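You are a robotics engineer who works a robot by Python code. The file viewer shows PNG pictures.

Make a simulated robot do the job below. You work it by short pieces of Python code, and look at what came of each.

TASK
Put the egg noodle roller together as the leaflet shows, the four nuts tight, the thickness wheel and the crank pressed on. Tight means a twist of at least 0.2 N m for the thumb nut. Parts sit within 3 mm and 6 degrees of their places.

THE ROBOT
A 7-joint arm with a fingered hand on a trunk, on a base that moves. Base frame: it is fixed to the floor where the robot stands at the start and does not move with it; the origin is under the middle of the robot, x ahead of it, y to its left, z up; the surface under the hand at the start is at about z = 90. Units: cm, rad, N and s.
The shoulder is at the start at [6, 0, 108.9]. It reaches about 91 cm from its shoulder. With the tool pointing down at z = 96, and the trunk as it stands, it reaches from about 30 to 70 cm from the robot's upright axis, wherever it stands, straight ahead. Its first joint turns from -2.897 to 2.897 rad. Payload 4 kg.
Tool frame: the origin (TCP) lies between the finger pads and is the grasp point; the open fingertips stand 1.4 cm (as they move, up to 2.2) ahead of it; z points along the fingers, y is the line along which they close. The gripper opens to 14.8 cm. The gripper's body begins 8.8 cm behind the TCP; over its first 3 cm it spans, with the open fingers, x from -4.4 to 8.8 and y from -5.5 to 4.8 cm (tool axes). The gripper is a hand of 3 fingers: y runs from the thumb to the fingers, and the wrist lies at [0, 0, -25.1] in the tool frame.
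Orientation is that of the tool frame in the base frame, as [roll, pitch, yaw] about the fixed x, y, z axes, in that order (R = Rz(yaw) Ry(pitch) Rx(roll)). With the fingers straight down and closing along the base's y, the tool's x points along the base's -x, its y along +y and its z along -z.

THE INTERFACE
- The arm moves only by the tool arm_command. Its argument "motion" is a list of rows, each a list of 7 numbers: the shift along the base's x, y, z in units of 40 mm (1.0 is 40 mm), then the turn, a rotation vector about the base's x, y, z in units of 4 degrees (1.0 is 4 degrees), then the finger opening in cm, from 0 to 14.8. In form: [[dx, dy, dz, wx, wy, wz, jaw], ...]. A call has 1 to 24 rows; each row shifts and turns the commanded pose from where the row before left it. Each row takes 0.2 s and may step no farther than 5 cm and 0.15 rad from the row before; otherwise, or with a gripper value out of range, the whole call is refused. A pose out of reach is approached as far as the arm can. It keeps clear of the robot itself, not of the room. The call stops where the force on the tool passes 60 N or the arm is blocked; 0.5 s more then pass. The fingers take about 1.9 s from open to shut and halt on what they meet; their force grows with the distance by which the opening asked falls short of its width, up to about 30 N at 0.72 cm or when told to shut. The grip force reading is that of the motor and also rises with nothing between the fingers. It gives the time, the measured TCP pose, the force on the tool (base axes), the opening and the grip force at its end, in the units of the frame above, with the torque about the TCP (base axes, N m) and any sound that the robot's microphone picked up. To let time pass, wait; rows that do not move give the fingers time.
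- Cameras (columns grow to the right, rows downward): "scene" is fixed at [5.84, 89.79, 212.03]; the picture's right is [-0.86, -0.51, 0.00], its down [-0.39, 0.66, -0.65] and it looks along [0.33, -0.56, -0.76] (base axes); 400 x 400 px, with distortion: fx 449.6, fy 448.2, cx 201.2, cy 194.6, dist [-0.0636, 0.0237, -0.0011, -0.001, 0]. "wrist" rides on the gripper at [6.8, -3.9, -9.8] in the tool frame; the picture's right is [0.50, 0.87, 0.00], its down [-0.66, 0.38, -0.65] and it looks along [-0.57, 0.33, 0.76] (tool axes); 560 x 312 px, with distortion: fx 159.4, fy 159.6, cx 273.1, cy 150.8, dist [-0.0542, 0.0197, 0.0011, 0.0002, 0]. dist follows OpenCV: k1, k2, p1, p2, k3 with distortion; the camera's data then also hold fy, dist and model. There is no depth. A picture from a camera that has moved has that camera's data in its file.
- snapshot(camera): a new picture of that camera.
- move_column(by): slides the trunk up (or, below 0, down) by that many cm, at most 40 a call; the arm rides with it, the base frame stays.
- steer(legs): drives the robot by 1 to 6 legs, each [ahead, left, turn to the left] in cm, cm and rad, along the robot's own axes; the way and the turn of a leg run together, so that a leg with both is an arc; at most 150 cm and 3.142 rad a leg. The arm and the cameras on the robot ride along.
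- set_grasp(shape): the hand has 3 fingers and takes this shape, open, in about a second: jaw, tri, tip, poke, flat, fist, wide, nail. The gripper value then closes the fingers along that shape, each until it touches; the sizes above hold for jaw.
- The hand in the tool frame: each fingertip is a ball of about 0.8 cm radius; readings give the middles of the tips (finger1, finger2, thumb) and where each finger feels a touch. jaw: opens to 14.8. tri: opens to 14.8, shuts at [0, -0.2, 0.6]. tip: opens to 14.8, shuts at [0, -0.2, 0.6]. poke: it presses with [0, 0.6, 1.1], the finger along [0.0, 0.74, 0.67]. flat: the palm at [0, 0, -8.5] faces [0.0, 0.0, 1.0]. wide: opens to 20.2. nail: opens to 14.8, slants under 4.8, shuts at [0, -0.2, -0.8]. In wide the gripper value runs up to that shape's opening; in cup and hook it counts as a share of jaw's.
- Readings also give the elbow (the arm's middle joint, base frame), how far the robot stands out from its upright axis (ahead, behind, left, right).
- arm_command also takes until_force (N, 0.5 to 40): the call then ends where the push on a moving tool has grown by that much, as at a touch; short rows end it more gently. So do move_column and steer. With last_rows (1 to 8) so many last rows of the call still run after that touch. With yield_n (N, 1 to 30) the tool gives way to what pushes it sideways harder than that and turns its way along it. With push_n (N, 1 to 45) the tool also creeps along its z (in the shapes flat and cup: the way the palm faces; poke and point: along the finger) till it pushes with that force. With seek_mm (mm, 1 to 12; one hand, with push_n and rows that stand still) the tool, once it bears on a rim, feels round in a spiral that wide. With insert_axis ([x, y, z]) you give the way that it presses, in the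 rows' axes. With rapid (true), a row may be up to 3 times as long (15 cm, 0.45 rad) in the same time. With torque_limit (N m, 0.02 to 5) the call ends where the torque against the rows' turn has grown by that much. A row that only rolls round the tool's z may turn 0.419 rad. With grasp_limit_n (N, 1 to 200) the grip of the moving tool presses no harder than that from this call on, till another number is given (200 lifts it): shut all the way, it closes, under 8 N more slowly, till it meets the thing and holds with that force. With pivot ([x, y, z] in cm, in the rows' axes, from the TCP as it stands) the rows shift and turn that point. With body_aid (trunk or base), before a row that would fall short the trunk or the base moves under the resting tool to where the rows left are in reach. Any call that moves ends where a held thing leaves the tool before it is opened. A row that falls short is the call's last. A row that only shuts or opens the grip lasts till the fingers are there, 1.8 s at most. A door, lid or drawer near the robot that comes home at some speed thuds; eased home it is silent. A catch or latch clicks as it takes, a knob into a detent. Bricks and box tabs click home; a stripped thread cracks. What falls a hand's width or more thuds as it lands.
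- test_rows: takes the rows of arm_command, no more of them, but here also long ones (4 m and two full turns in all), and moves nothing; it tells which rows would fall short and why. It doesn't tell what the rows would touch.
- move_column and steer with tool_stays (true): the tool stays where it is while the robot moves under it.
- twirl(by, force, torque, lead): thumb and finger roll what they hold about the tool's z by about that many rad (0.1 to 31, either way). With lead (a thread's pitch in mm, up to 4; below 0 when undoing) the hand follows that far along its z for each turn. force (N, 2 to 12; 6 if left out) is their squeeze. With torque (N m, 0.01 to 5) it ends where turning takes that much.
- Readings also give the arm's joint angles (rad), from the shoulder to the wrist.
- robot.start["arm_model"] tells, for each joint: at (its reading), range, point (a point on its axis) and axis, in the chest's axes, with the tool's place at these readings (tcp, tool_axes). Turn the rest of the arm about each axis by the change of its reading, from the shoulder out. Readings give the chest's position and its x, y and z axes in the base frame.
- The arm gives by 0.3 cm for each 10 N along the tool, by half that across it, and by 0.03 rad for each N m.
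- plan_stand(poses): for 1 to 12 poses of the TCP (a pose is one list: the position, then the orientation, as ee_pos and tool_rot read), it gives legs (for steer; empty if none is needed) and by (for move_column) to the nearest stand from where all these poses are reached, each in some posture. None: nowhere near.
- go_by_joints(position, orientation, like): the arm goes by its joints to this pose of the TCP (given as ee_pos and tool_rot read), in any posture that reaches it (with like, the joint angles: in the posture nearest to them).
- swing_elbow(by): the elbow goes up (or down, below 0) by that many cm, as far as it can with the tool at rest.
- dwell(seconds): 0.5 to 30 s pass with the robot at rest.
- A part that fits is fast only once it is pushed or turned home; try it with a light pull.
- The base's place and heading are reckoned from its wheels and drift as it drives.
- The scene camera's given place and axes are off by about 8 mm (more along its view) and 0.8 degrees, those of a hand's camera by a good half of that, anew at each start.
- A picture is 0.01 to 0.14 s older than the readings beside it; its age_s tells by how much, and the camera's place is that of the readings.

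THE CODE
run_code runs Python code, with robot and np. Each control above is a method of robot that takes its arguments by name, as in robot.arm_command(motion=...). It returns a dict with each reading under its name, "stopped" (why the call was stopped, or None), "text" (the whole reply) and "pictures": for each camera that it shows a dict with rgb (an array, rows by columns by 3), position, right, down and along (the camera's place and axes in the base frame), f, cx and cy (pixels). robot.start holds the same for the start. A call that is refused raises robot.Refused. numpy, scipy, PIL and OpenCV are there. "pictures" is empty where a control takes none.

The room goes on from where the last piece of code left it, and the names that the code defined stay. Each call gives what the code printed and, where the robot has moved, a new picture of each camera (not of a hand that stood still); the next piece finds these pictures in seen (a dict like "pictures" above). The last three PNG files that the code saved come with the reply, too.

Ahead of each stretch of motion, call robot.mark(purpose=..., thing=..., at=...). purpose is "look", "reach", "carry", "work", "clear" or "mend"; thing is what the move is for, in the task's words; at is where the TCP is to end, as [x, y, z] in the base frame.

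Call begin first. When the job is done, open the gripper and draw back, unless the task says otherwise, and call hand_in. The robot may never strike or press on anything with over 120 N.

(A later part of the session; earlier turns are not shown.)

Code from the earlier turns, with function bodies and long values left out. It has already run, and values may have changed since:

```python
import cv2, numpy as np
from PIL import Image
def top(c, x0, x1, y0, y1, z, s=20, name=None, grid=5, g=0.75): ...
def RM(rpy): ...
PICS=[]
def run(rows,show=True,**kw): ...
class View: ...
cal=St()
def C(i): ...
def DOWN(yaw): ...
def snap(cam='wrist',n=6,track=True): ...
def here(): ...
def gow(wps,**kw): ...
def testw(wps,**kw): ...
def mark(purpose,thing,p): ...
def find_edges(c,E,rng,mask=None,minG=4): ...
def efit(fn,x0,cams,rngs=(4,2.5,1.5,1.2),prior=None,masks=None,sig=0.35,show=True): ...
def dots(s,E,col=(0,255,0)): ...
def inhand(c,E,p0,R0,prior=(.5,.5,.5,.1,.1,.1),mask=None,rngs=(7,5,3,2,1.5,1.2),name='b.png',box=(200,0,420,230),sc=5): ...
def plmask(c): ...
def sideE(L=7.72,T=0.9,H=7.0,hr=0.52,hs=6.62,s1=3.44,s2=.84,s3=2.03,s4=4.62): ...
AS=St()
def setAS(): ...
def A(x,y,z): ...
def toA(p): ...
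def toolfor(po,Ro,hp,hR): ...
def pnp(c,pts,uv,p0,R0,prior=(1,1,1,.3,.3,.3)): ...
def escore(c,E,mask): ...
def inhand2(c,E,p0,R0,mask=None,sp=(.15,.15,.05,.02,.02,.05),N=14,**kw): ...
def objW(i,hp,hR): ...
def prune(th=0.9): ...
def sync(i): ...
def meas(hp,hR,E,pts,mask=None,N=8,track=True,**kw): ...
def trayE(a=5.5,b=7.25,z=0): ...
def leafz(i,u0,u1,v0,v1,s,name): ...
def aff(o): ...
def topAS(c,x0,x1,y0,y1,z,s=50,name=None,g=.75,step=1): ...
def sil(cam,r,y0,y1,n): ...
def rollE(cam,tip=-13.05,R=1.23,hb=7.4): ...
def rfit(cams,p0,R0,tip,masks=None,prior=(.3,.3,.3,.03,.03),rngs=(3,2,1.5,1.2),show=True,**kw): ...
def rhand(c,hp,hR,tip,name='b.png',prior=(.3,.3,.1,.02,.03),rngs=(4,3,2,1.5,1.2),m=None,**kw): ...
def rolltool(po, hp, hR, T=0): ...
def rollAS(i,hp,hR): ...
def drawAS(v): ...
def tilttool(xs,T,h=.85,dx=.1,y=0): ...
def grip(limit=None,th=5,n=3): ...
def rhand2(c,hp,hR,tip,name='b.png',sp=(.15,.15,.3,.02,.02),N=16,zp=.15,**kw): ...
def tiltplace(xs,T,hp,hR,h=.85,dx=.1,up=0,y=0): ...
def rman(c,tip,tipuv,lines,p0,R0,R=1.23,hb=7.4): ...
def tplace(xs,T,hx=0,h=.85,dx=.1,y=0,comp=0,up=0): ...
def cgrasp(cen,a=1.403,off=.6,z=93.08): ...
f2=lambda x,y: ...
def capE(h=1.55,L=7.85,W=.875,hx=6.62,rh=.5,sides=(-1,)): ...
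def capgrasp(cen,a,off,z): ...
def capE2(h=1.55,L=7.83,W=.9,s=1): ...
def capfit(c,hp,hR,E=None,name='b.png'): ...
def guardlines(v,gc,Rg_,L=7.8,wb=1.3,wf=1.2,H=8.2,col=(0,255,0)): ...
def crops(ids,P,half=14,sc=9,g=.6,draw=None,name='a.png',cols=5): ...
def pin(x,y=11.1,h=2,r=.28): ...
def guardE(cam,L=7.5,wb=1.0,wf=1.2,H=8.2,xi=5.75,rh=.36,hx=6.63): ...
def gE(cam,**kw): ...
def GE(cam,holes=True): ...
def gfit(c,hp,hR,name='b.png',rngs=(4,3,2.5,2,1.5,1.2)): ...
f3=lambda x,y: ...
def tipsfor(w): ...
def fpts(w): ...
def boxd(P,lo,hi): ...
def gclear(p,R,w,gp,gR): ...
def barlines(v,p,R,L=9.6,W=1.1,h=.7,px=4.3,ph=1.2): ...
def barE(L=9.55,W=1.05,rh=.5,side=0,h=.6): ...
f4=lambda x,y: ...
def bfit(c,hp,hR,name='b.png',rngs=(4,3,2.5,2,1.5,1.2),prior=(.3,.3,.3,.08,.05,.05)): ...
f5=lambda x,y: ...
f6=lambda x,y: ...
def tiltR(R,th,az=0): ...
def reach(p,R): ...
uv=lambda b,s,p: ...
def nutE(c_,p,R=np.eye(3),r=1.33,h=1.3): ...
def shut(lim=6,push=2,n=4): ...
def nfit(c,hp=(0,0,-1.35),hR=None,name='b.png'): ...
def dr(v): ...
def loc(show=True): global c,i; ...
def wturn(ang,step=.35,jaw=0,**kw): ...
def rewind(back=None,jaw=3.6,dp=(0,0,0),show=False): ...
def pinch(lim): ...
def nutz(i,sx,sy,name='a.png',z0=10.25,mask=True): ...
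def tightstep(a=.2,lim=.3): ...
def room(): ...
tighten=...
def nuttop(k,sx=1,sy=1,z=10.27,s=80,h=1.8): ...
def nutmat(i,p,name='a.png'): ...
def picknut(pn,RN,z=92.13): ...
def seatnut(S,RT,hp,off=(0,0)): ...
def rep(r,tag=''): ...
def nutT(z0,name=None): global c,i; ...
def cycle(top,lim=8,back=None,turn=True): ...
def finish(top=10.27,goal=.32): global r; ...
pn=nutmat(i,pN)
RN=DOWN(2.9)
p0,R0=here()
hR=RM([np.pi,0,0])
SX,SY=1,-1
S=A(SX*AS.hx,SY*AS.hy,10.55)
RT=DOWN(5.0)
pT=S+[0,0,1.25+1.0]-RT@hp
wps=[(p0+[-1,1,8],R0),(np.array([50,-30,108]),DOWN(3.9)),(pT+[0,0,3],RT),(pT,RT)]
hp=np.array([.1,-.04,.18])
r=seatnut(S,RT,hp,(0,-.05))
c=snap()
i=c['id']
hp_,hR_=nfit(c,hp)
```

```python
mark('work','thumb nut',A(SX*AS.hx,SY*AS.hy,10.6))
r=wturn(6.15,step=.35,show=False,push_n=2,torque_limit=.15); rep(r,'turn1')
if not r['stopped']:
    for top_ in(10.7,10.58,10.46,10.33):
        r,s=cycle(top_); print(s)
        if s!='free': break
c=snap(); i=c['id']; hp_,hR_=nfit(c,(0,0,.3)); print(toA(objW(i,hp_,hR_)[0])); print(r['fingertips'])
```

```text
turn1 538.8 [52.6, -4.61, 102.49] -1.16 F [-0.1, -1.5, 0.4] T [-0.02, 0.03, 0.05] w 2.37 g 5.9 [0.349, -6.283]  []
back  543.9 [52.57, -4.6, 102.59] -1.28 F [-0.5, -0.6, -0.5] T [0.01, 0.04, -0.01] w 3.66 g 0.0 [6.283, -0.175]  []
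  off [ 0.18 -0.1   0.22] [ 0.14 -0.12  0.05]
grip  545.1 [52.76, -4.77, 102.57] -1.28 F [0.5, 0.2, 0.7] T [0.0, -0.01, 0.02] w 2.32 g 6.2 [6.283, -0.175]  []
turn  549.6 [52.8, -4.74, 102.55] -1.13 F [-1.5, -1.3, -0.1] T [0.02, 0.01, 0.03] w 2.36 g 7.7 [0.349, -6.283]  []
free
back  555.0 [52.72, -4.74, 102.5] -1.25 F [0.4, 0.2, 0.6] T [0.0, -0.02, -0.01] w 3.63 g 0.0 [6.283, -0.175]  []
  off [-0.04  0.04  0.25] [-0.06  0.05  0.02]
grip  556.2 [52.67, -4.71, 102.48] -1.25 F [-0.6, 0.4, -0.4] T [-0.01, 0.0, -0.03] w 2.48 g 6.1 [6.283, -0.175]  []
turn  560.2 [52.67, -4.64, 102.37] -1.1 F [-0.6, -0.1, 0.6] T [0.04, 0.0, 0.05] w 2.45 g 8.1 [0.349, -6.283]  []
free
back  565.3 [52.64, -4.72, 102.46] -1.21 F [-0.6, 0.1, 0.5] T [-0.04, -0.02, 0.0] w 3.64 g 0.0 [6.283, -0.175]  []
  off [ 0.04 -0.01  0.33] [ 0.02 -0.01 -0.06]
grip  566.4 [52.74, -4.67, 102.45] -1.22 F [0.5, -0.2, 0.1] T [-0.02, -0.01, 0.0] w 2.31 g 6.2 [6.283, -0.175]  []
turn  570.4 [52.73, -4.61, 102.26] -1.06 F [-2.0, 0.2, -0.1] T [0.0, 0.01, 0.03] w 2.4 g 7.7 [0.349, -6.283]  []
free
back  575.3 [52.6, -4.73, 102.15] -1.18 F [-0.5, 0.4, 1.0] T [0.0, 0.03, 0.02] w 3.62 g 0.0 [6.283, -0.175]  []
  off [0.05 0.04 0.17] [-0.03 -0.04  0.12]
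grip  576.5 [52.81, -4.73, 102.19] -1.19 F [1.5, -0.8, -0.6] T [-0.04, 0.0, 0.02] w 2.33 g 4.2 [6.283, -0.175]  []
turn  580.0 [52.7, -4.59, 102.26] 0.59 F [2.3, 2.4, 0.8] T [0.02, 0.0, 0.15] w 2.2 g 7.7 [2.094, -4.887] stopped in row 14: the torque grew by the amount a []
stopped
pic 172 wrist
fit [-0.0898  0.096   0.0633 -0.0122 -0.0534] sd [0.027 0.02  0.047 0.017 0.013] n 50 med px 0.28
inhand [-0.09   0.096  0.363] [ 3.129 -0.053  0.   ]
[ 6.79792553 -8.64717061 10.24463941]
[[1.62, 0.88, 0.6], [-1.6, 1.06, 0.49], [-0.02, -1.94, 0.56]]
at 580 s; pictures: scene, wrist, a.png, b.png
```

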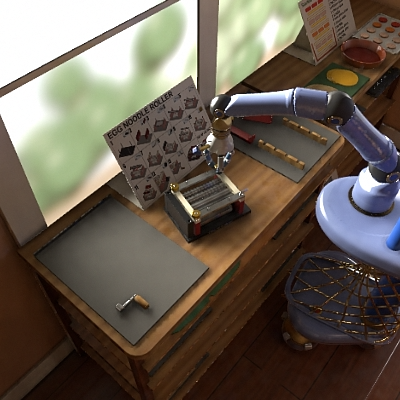

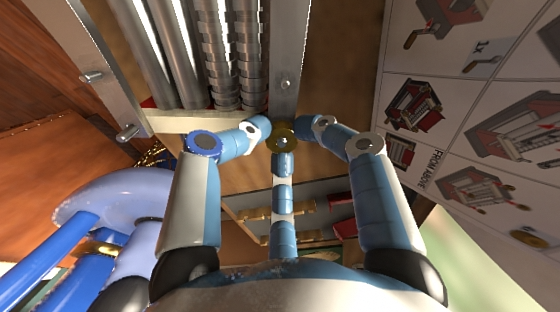

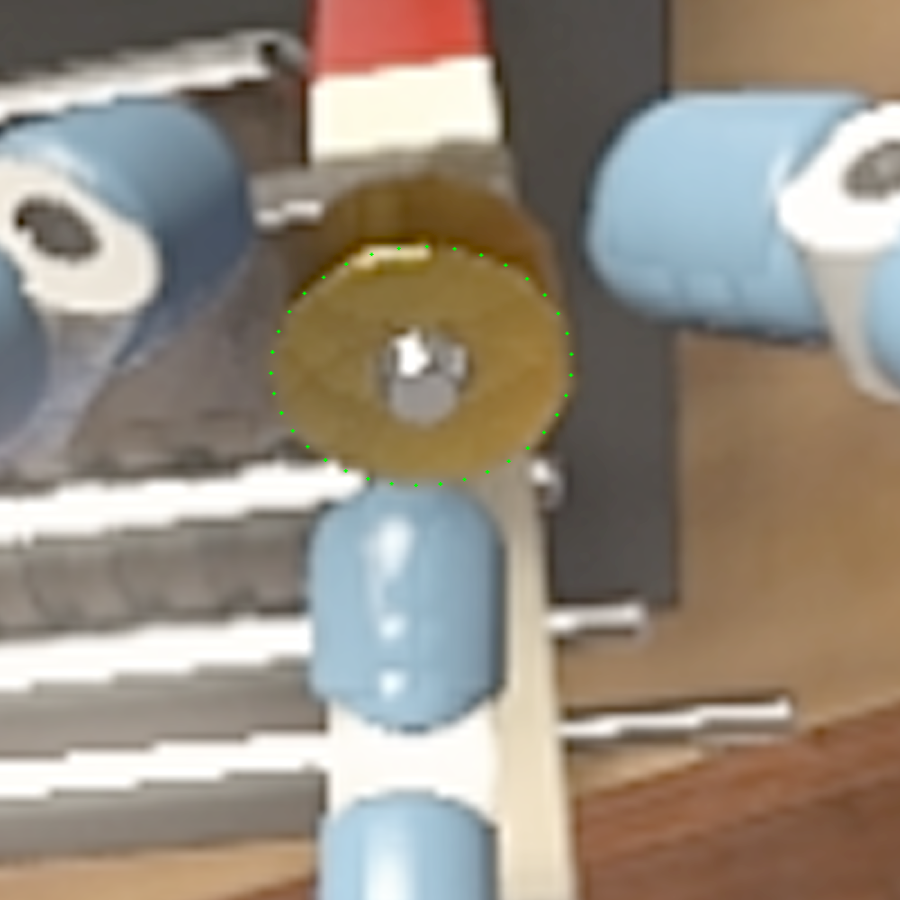

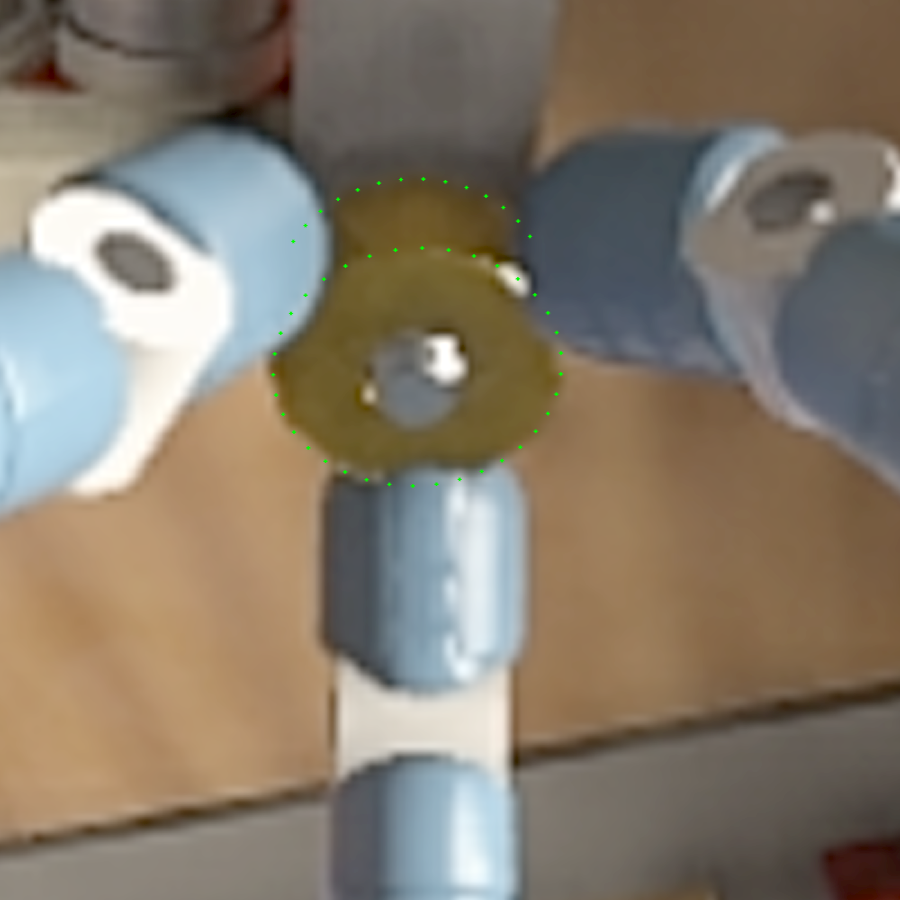

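```python
r=run([[0]*6+[0]]*2,show=False,grasp_limit_n=17); rep(r,'firm ')
if r['gripper_width']>2.0 and np.linalg.norm(r['force'])<8: r=tighten(.32,17,4,a=.25,wmin=1.95)
print(r['text'])
c=snap(); View(C(c['id']),(225,90,345,200),8,g=.7).save('b.png')
```

```text
firm  580.8 [52.72, -4.57, 102.24] 0.59 F [2.9, 2.1, 0.1] T [-0.02, 0.01, 0.18] w 2.2 g 16.8 [2.094, -4.887]  []
582.3 [52.69, -4.75, 102.31] 0.341 F [2.2, 0.2, 0.3] T [-0.01, -0.02, 0.25] w 2.13 g 17.1 [[1.35, 1.22, 0.53], [-1.69, 0.6, 0.49], [0.02, -1.79, 0.56]] None []
583.6 [52.64, -4.76, 102.32] 0.102 F [-1.3, -0.8, 0.4] T [-0.02, -0.03, 0.26] w 2.15 g 17.1 [[1.59, 0.93, 0.58], [-1.45, 0.86, 0.41], [0.02, -1.79, 0.56]] None []
585.2 [52.82, -4.68, 102.34] -0.156 F [0.5, -1.9, -0.7] T [-0.04, -0.01, 0.15] w 2.17 g 17.3 [[1.5, 0.92, 0.58], [-1.5, 1.14, 0.46], [0.02, -1.79, 0.56]] None []
586.8 [52.7, -4.51, 102.2] -0.397 F [3.2, 0.6, 0.8] T [0.04, -0.06, 0.3] w 2.24 g 17.1 [[1.59, 0.66, 0.51], [-1.65, 0.9, 0.51], [0.02, -1.84, 0.46]] None []
clock: 586.8
ee_pos: [52.7, -4.51, 102.2]
tool_rot: [-3.134, -0.008, -0.397]
force: [3.2, 0.6, 0.8]
ft_torque: [0.04, -0.06, 0.3]
gripper_width: 2.24
gripper_force: 17.1
shape: tip
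fingertips: [[1.59, 0.66, 0.51], [-1.65, 0.9, 0.51], [0.02, -1.84, 0.46]]
touch: [[1.2, 0.64, 0.69], [-1.2, 0.67, 0.47], [0.04, -1.31, 0.51]]
joint angles: [-0.796, 0.682, -0.644, 1.304, 0.408, 1.276, 2.121]
elbow: [21.24, -11.3, 133.54]
joints allow a turn about the tool's z of: [1.047, -5.934]
trunk travel left (down, up): [-52.4, 6.6]
robot x, y, heading: [-3.07, -26.42, 0.002]
stands out: [66.3, 31.3, 32.0, 30.4]
chest position: [-2.84, -26.45, 108.95]
chest axes: [[1.0, 0.0042, -0.0003], [-0.0042, 1.0, -0.0002], [0.0003, 0.0002, 1.0]]
pic 173 wrist
at 587 s; pictures: scene, wrist, b.png
```

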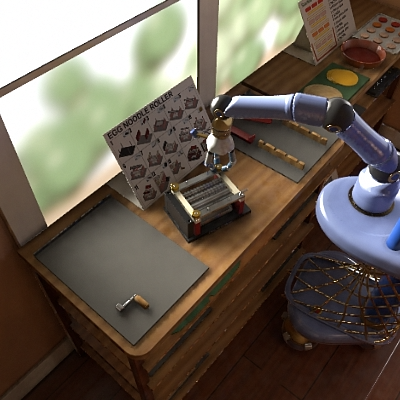

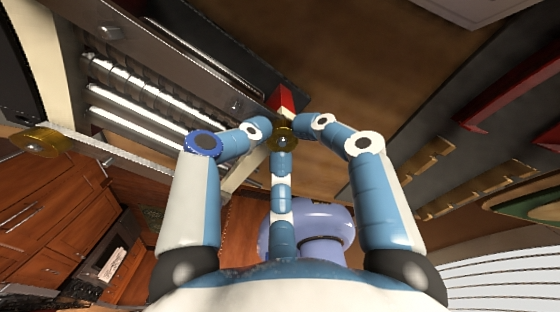

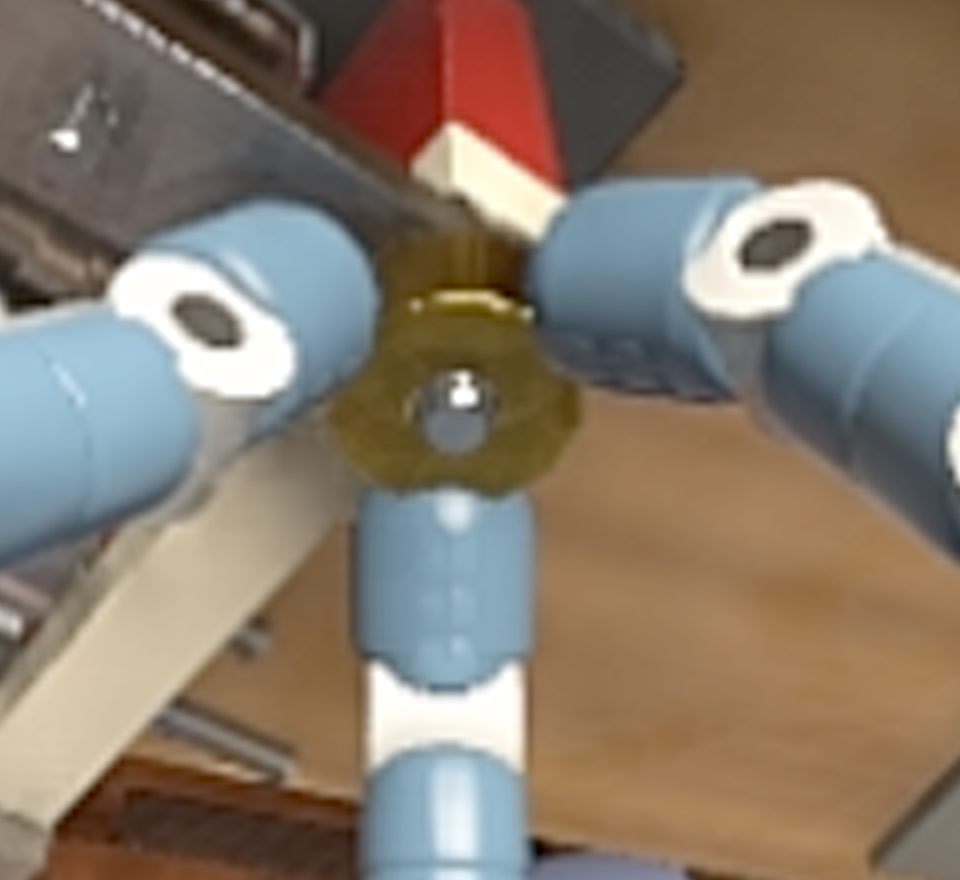

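```python
ims=[top(C(k),48,72,-62,-26,92.0,s=17,grid=4,g=.6) for k in(125,0,2,164)]
Image.fromarray(np.vstack([np.hstack(ims[:2]),np.hstack(ims[2:])])).save('a.png')
ids=[k for k in range(len(PICS)) if PICS[k]['cam']=='wrist']
for P,nm in((np.array([58,-34,92.5]),'b.png'),(np.array([57,-47,92.5]),'c.png')):
    L=[k for d,k in sorted([(np.linalg.norm(C(k)['position']-P),k) for k in ids])][:45]
    print(crops(L,P,half=55,sc=2.4,g=.6,cols=5,name=nm).keys())
```

```text
dict_keys([64, 65, 62, 41, 38, 39, 42, 40, 56, 57, 55, 165, 164, 36, 47, 46, 173, 21, 2, 172, 149, 77, 78, 76, 18, 20, 19, 75])
dict_keys([165, 164, 64, 65, 62, 41, 39, 38, 42, 40, 125, 56, 57, 55, 36, 47, 46, 150, 149, 172, 77, 78, 76, 75, 16, 17])
at 587 s; pictures: a.png, b.png, c.png
```

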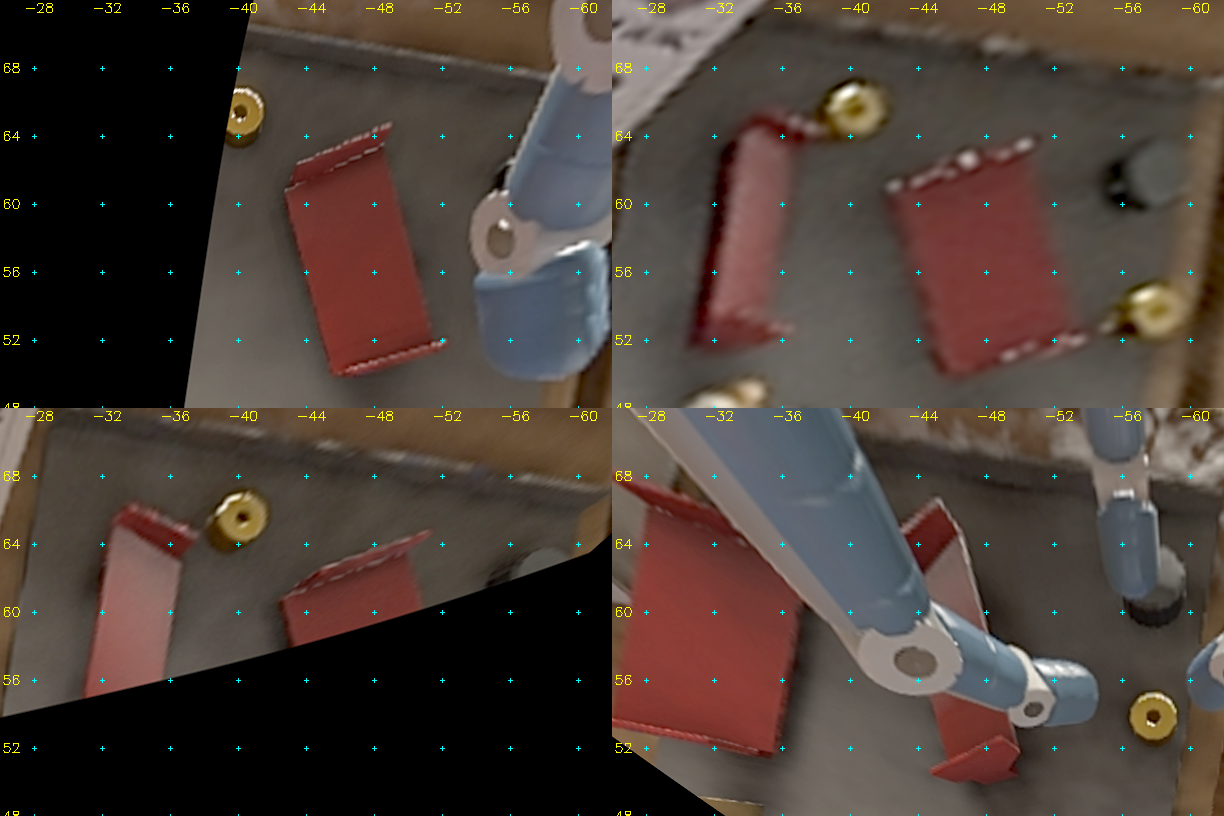

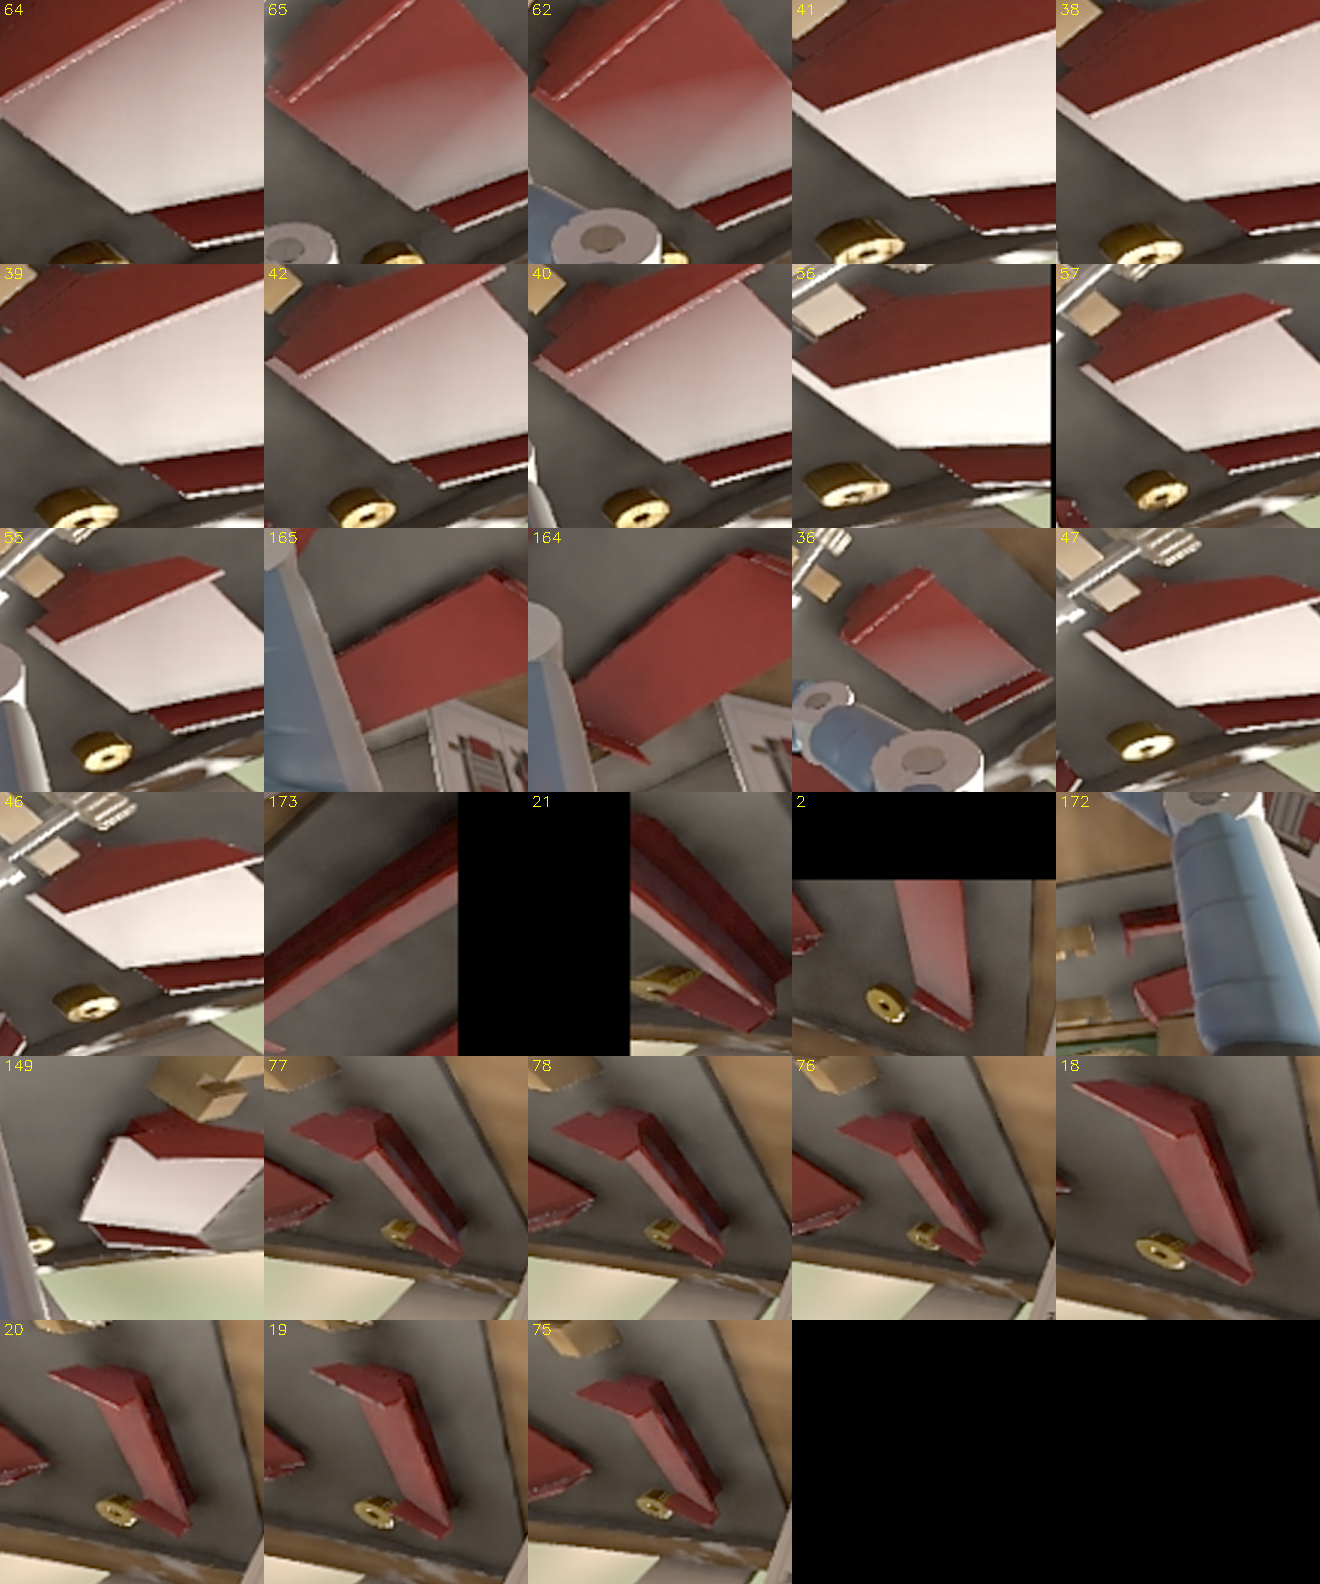

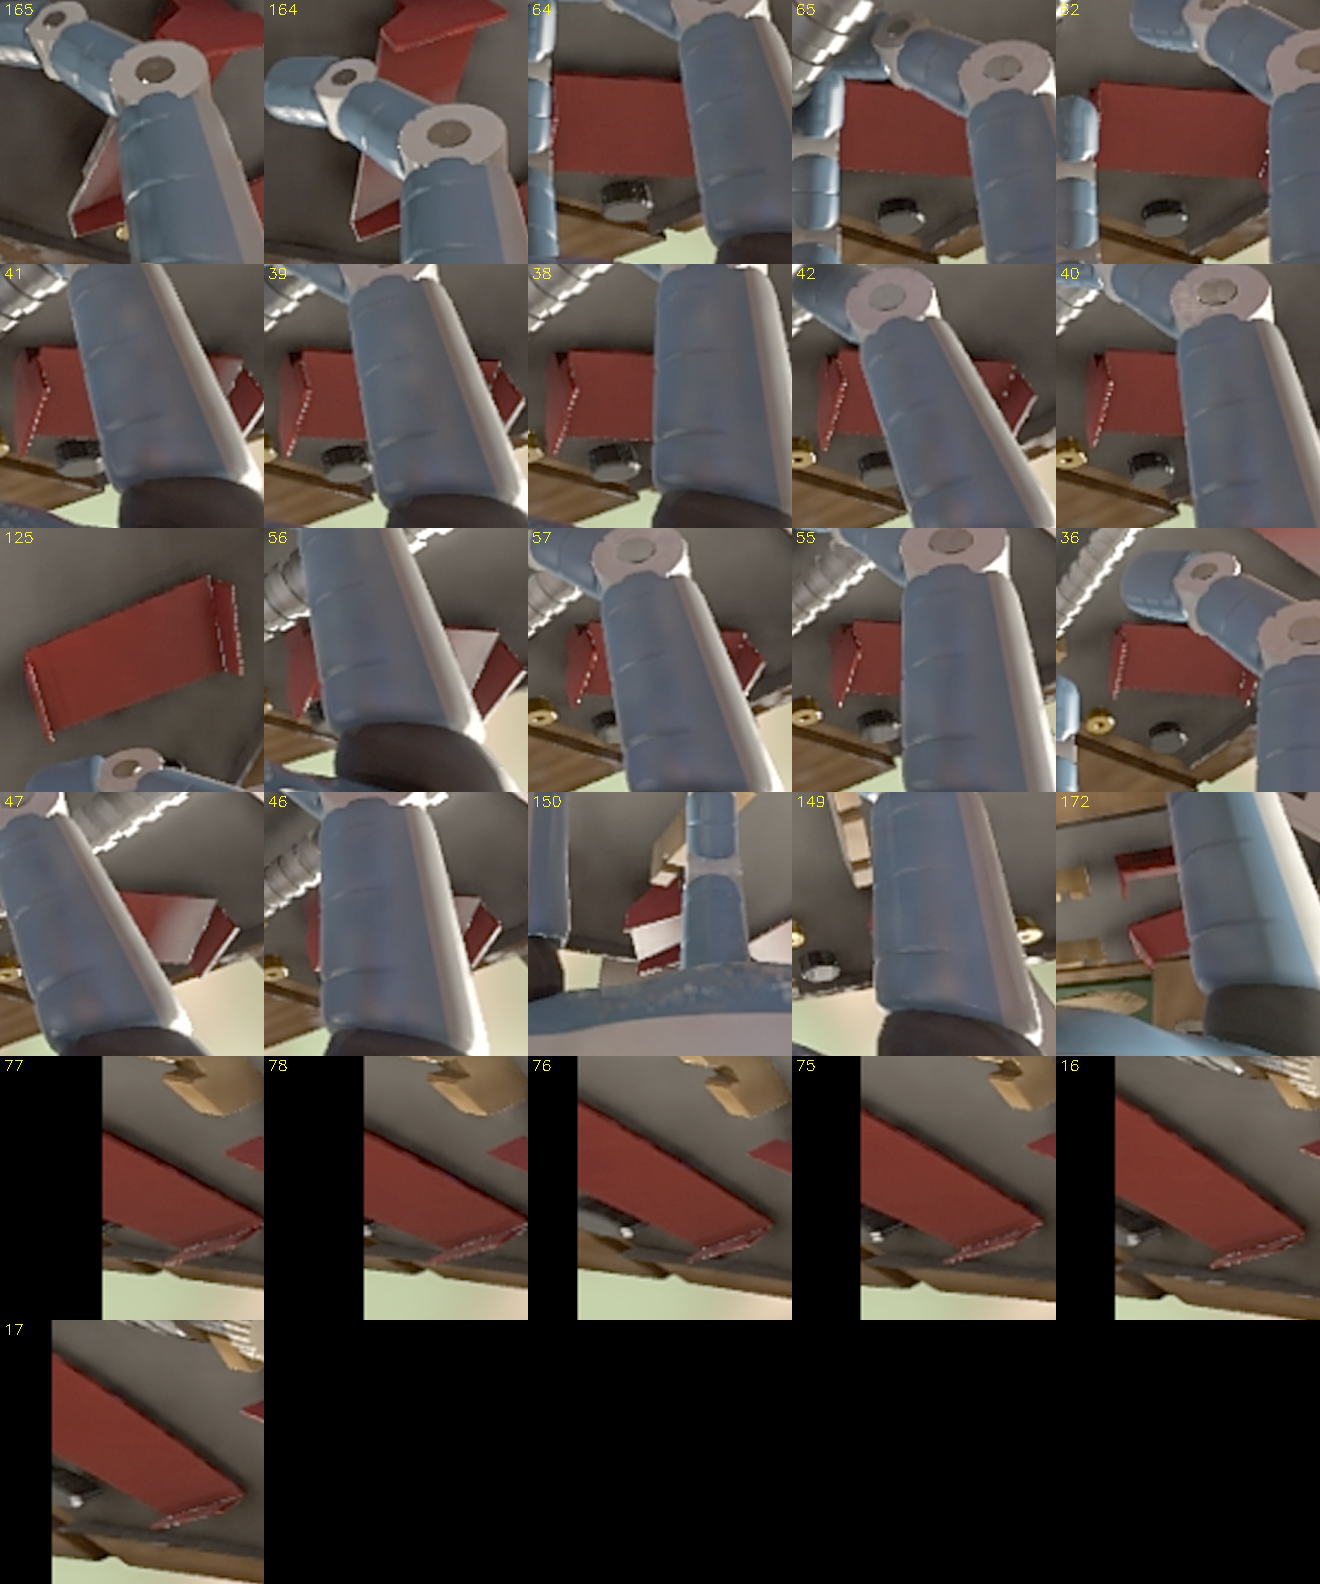

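```python
p0,R0=here()
mark('clear','thumb nut',p0+[0,0,4])
r=run([[0,0,0,0,0,0,4.0]],grasp_limit_n=6,show=False)
pN=cal.X['nut1'].copy(); pN[2]=99.5; RN=DOWN(1.28)
wps=[(p0+[0,0,4],R0),(np.array([54,-29,107]),DOWN(.7)),(pN+[-2,0,4],RN),(pN,RN)]
testw(wps)
mark('reach','thumb nut',[pN[0],pN[1],92.2])
r=gow(wps,v=4,rnd=3)
c=snap(); i=c['id']; pn=nutmat(i,pN)
View(C(i),(0,0,460,260),2.8,g=.6).save('b.png')
```

```text
every row is in reach
fingertips at the last pose, as now bent (base frame): [[67.8, -38.1, 99.0], [66.4, -42.8, 99.1], [63.0, -39.3, 99.0]]
t 591.8 pos [65.72, -40.01, 99.55] rot [-3.14, 0.006, 1.271] F [0.0, -0.1, -0.6] T [0.01, 0.0, 0.0] w 4.0 g 0.0 stop None
   | joints allow a turn about the tool's z of: [2.967, -3.142]
pic 174 wrist
fit [ 0.2625 -0.1564] sd [0.011 0.009] n 50 med px 0.14
[ 65.68 -40.28  92.  ]
at 592 s; pictures: scene, wrist, a.png, b.png
```

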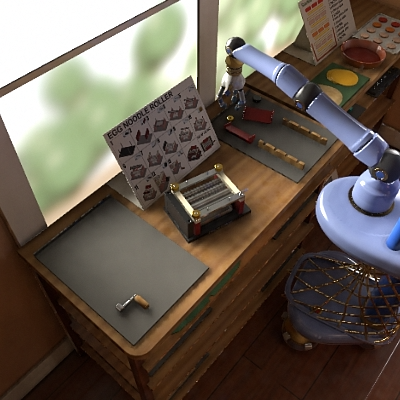

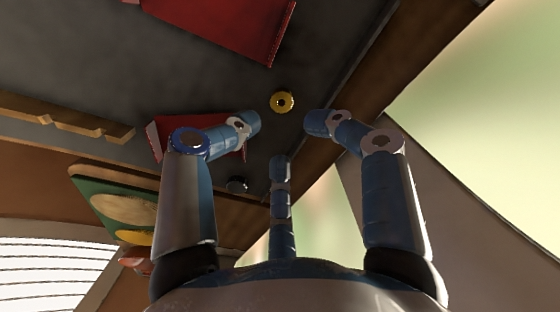

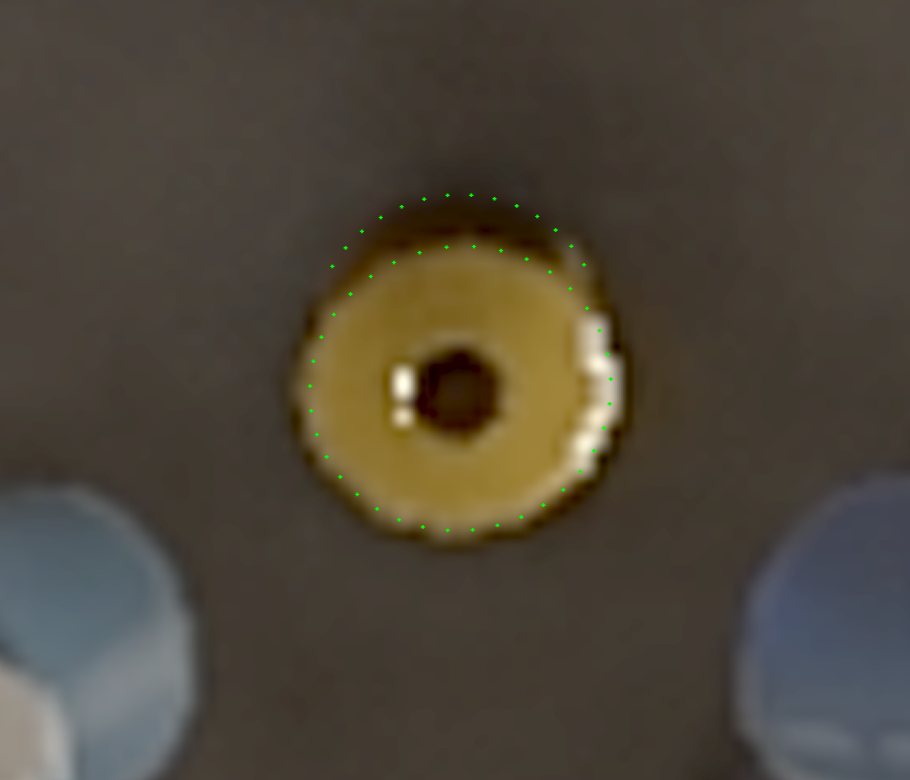

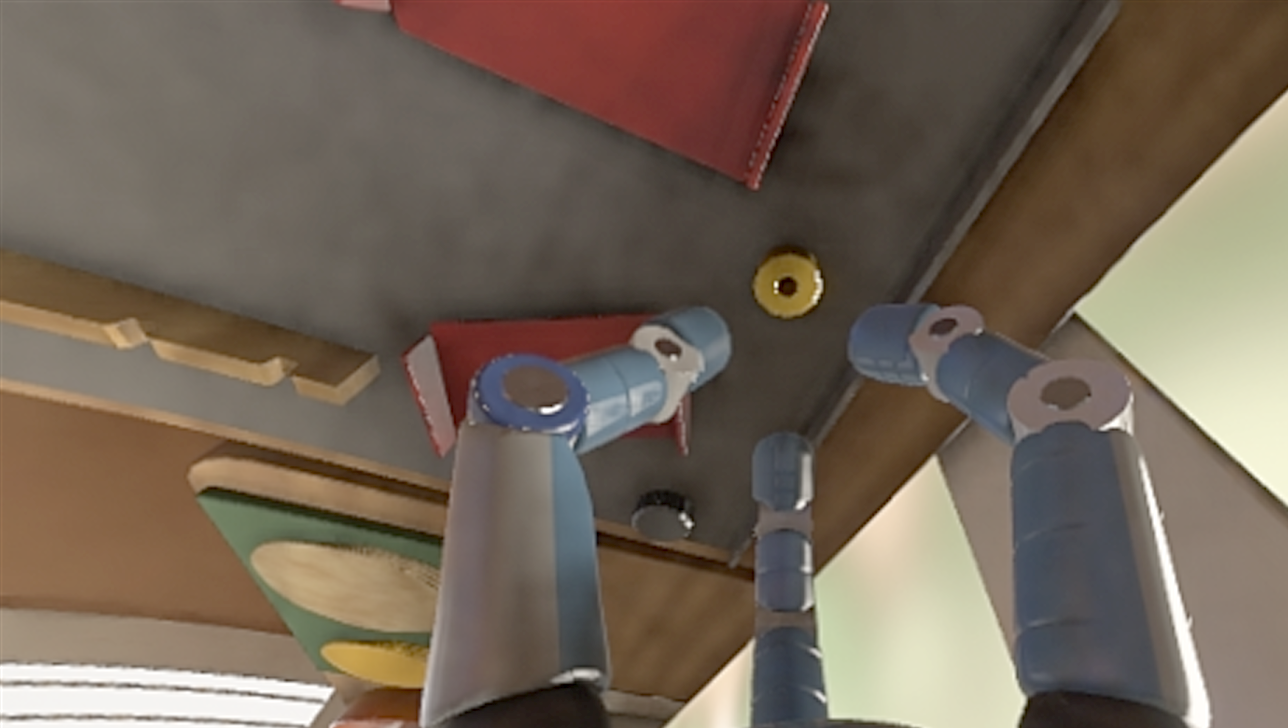

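```python
sync(i)
r=picknut(pn,RN,z=92.2)
c=snap()
if r['gripper_width']>2.1:
    mark('carry','thumb nut',here()[0]+[0,0,3]); r=run([[0,0,.1,0,0,0,0],[0,0,.25,0,0,0,0],[0,0,.4,0,0,0,0]])
c=snap(); i=c['id']; hp_,hR_=nfit(c,(0,0,.1))
```

```text
t 594.3 pos [66.0, -40.01, 92.31] rot [3.139, -0.002, 1.279] F [-0.4, -0.4, 3.1] T [0.02, 0.1, -0.04] w 4.03 g 0.0 stop None
   | touch: [-, -, [0.03, -2.98, 1.56]]
   | joints allow a turn about the tool's z of: [3.142, -3.142]
t 595.6 pos [65.99, -40.01, 92.28] rot [3.141, -0.002, 1.279] F [0.3, 1.1, 1.9] T [-0.01, 0.05, 0.03] w 2.43 g 5.5 stop None
   | mean force: [-0.96, 0.22, 2.88]
   | touch: [[1.07, 0.74, 0.5], [-1.3, 0.71, 0.76], [0.07, -1.53, 0.75]]
   | joints allow a turn about the tool's z of: [3.142, -3.142]
[[1.73, 0.93, 0.44], [-1.7, 1.02, 0.51], [0.03, -1.94, 0.63]]
pic 175 wrist
t 596.8 pos [66.2, -40.13, 95.1] rot [-3.141, 0.006, 1.28] F [-0.4, 0.5, -0.8] T [-0.01, 0.02, 0.03] w 2.44 g 5.8 stop None
   | touch: [[1.1, 0.81, 0.53], [-1.16, 0.59, 0.47], [0.06, -1.27, 0.59]]
   | joints allow a turn about the tool's z of: [3.142, -3.142]
pic 176 wrist
fit [ 0.072   0.0786 -0.0203  0.0306 -0.0079] sd [0.024 0.018 0.042 0.014 0.011] n 50 med px 0.22
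inhand [0.072 0.079 0.08 ] [-3.111 -0.008 -0.   ]
at 597 s; pictures: scene, wrist, b.png
```

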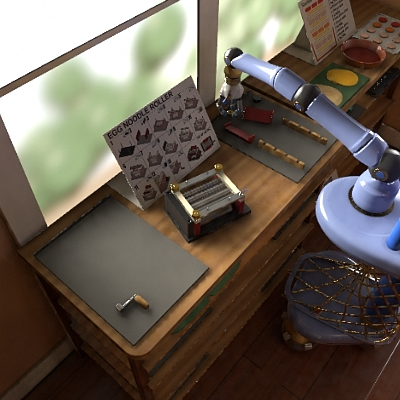

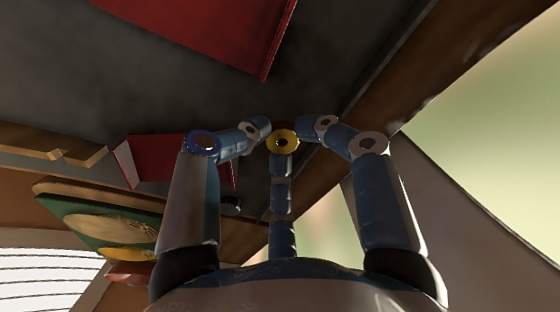

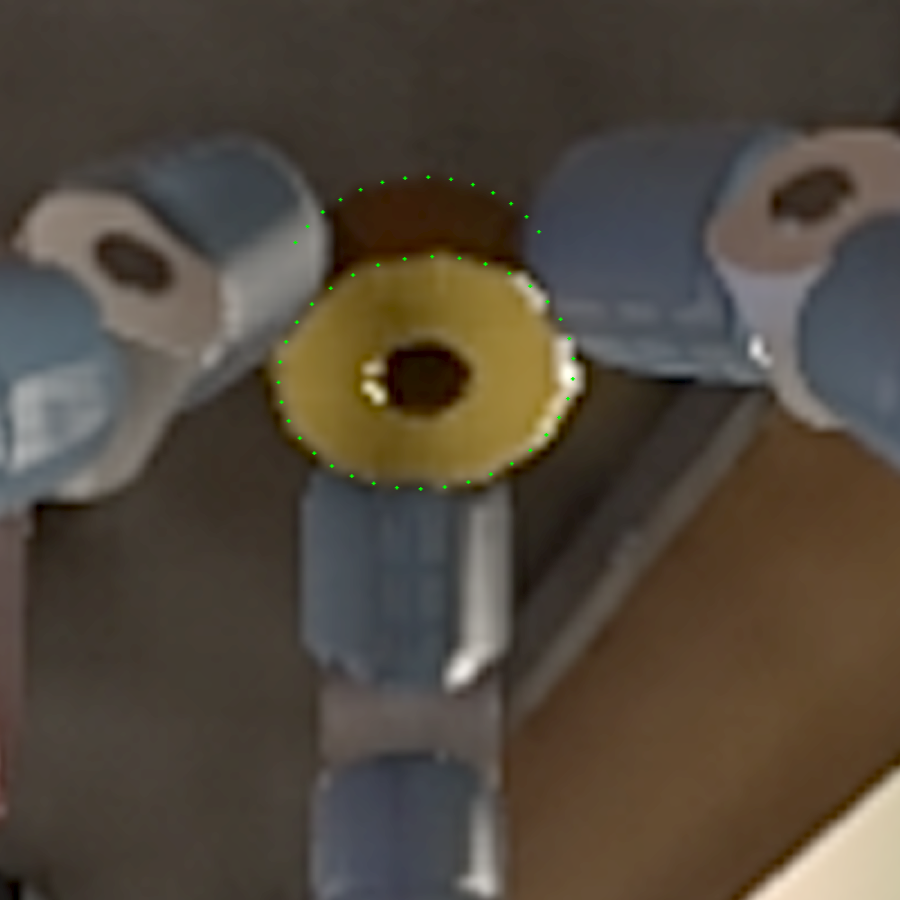

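```python
sync(i); p0,R0=here(); hp=np.array([.05,.05,.13]); hR=RM([np.pi,0,0])
SX,SY=-1,-1; S=A(SX*AS.hx,SY*AS.hy,10.55); RT=DOWN(5.1)
pT=S+[0,0,1.25+1.0]-RT@hp; print(pT)
wps=[(p0+[-2,0,7],R0),(np.array([54,-33,107]),DOWN(2.3)),(np.array([45,-15,108]),DOWN(3.8)),(pT+[0,0,3],RT),(pT,RT)]
testw(wps)
mark('carry','thumb nut',pT)
r=gow(wps,v=4,w=.145,rnd=4)
loc(); hp_,hR_=nfit(c,hp); print(toA(objW(i,hp,hR)[0]))
dr(View(C(i),(200,40,400,190),6,g=.7)).save('a.png')
```

```text
[ 40.6044119    1.35983291 104.60315661]
every row is in reach
fingertips at the last pose, as now bent (base frame): [[40.9, -0.1, 104.3], [39.6, 3.0, 104.2], [42.9, 2.5, 104.3]]
t 603.9 pos [41.09, 1.83, 104.82] rot [-3.138, -0.001, -1.194] F [0.8, 0.7, -0.4] T [-0.02, -0.04, 0.02] w 2.36 g 6.3 stop None
   | touch: [[1.14, 0.75, 0.55], [-1.2, 0.56, 0.53], [0.14, -1.31, 0.52]]
   | joints allow a turn about the tool's z of: [6.283, -0.349]
pic 177 wrist
leaf 177 0 None
dp [0. 0. 0. 0. 0. 0.] stand [-0.472 -0.337  0.005] tool [-6.75 -8.43 13.05]
fit [-0.0048 -0.001  -0.0175  0.0025 -0.0055] sd [0.026 0.019 0.044 0.015 0.013] n 50 med px 0.27
inhand [0.045 0.049 0.112] [-3.139 -0.005 -0.   ]
[-6.74454474 -8.49897015 12.9168215 ]
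at 604 s; pictures: scene, wrist, b.png, a.png
```

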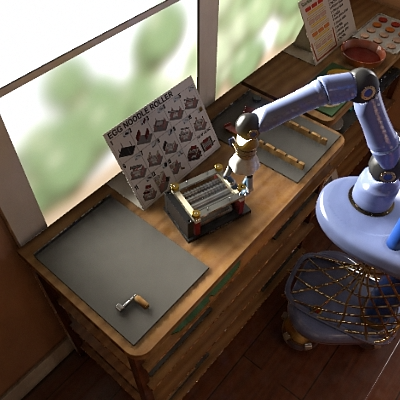

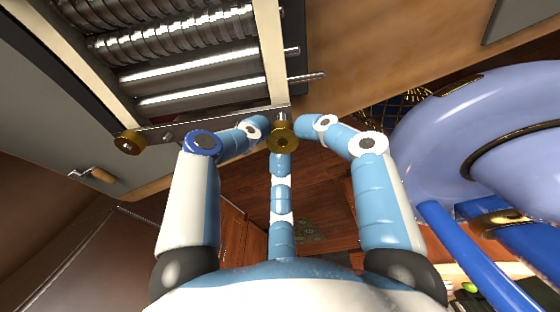

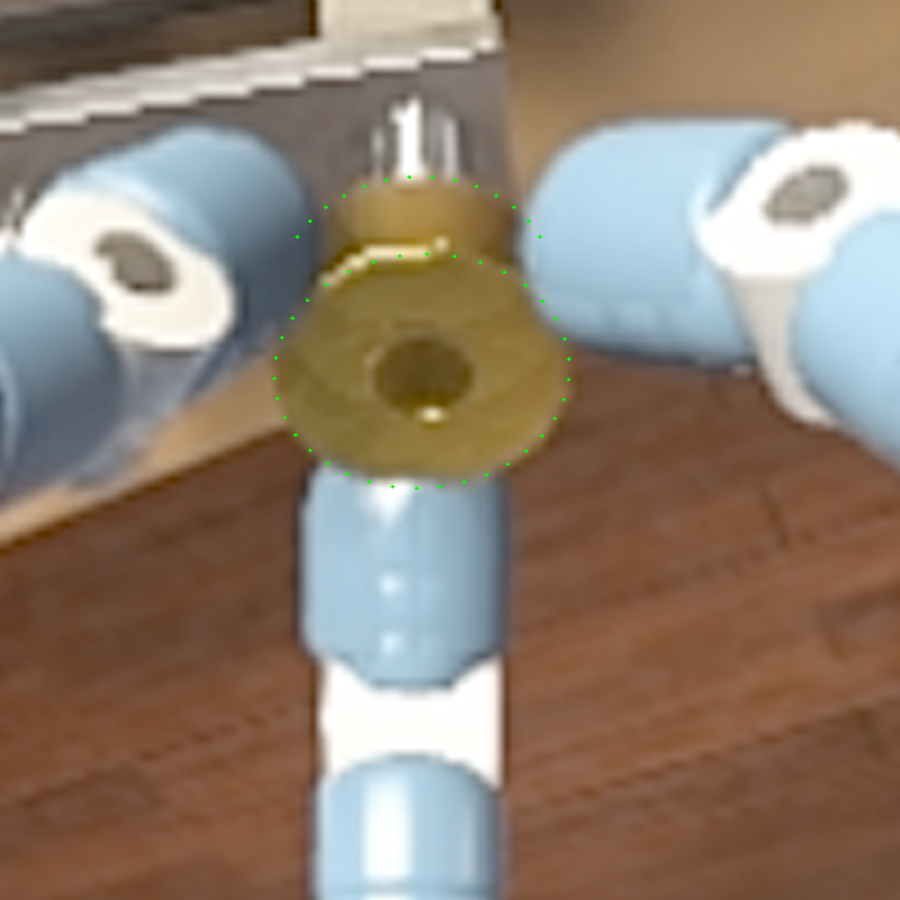

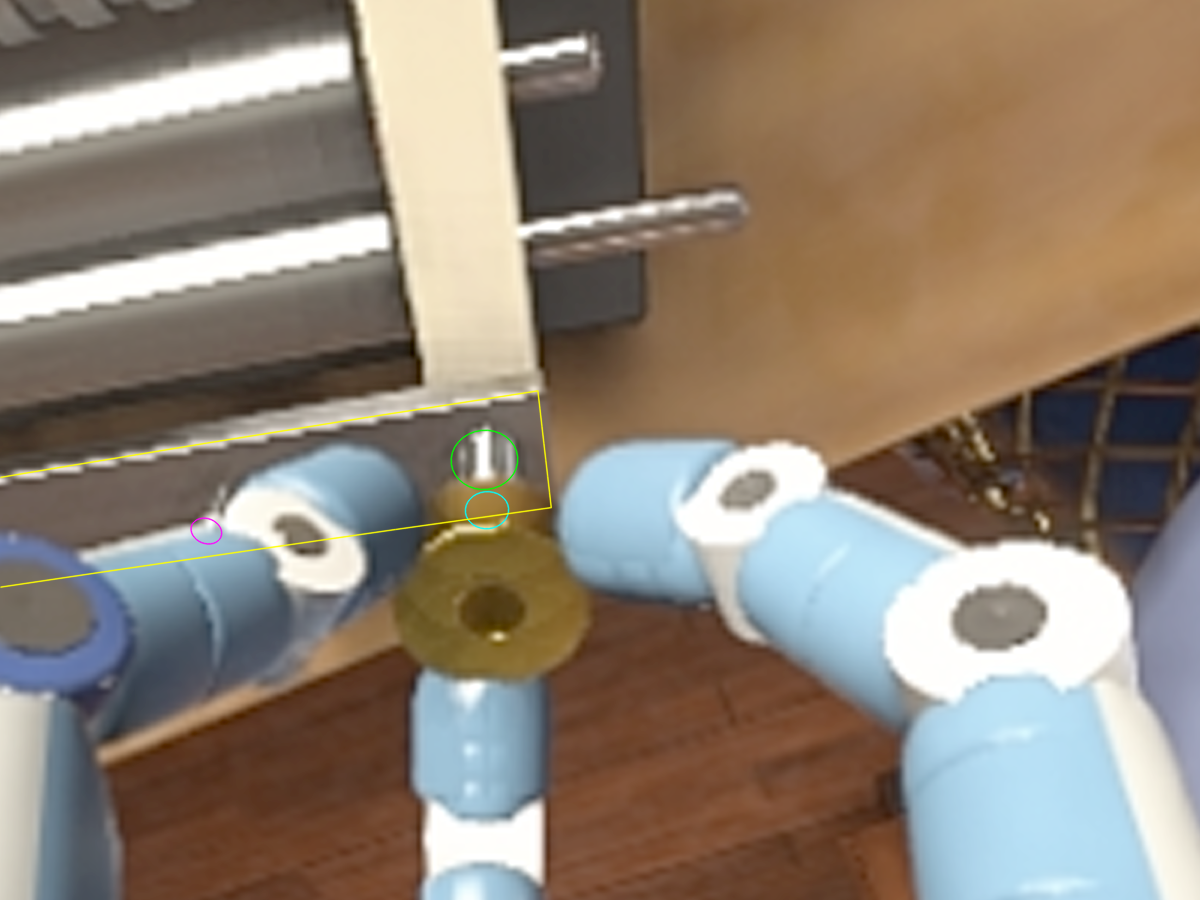

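```python
sync(i)
r=seatnut(S,RT,hp,(0.02,0))
c=snap(); i=c['id']; hp_,hR_=nfit(c,hp); print(toA(objW(i,hp_,hR_)[0]))
```

```text
t 606.0 pos [41.13, 1.71, 103.44] rot [-3.14, 0.001, -1.185] F [-1.3, -1.3, -0.1] T [-0.02, 0.01, 0.0] w 2.4 g 5.6 stop stopped in row 5: the force on the tool changed by as much as was asked; the commanded pose now lies on the row's line, as far along as the tool got
   | touch: [[1.07, 0.81, 0.49], [-1.19, 0.59, 0.59], [0.08, -1.13, 0.46]]
   | joints allow a turn about the tool's z of: [6.283, -0.873]
   | stopped in row 5: the force on the tool changed by as much as was asked; the commanded pose now lies on the row's line, as far along as the tool got
[[1.66, 0.98, 0.46], [-1.65, 1.03, 0.54], [0.06, -1.84, 0.67]]
pic 178 wrist
fit [ 0.0105  0.0151 -0.1132  0.005   0.0241] sd [0.026 0.019 0.044 0.015 0.013] n 50 med px 0.3
inhand [0.06  0.065 0.017] [-3.137  0.024  0.   ]
[-6.49499867 -8.51355863 11.69221591]
at 606 s; pictures: scene, wrist, b.png
```

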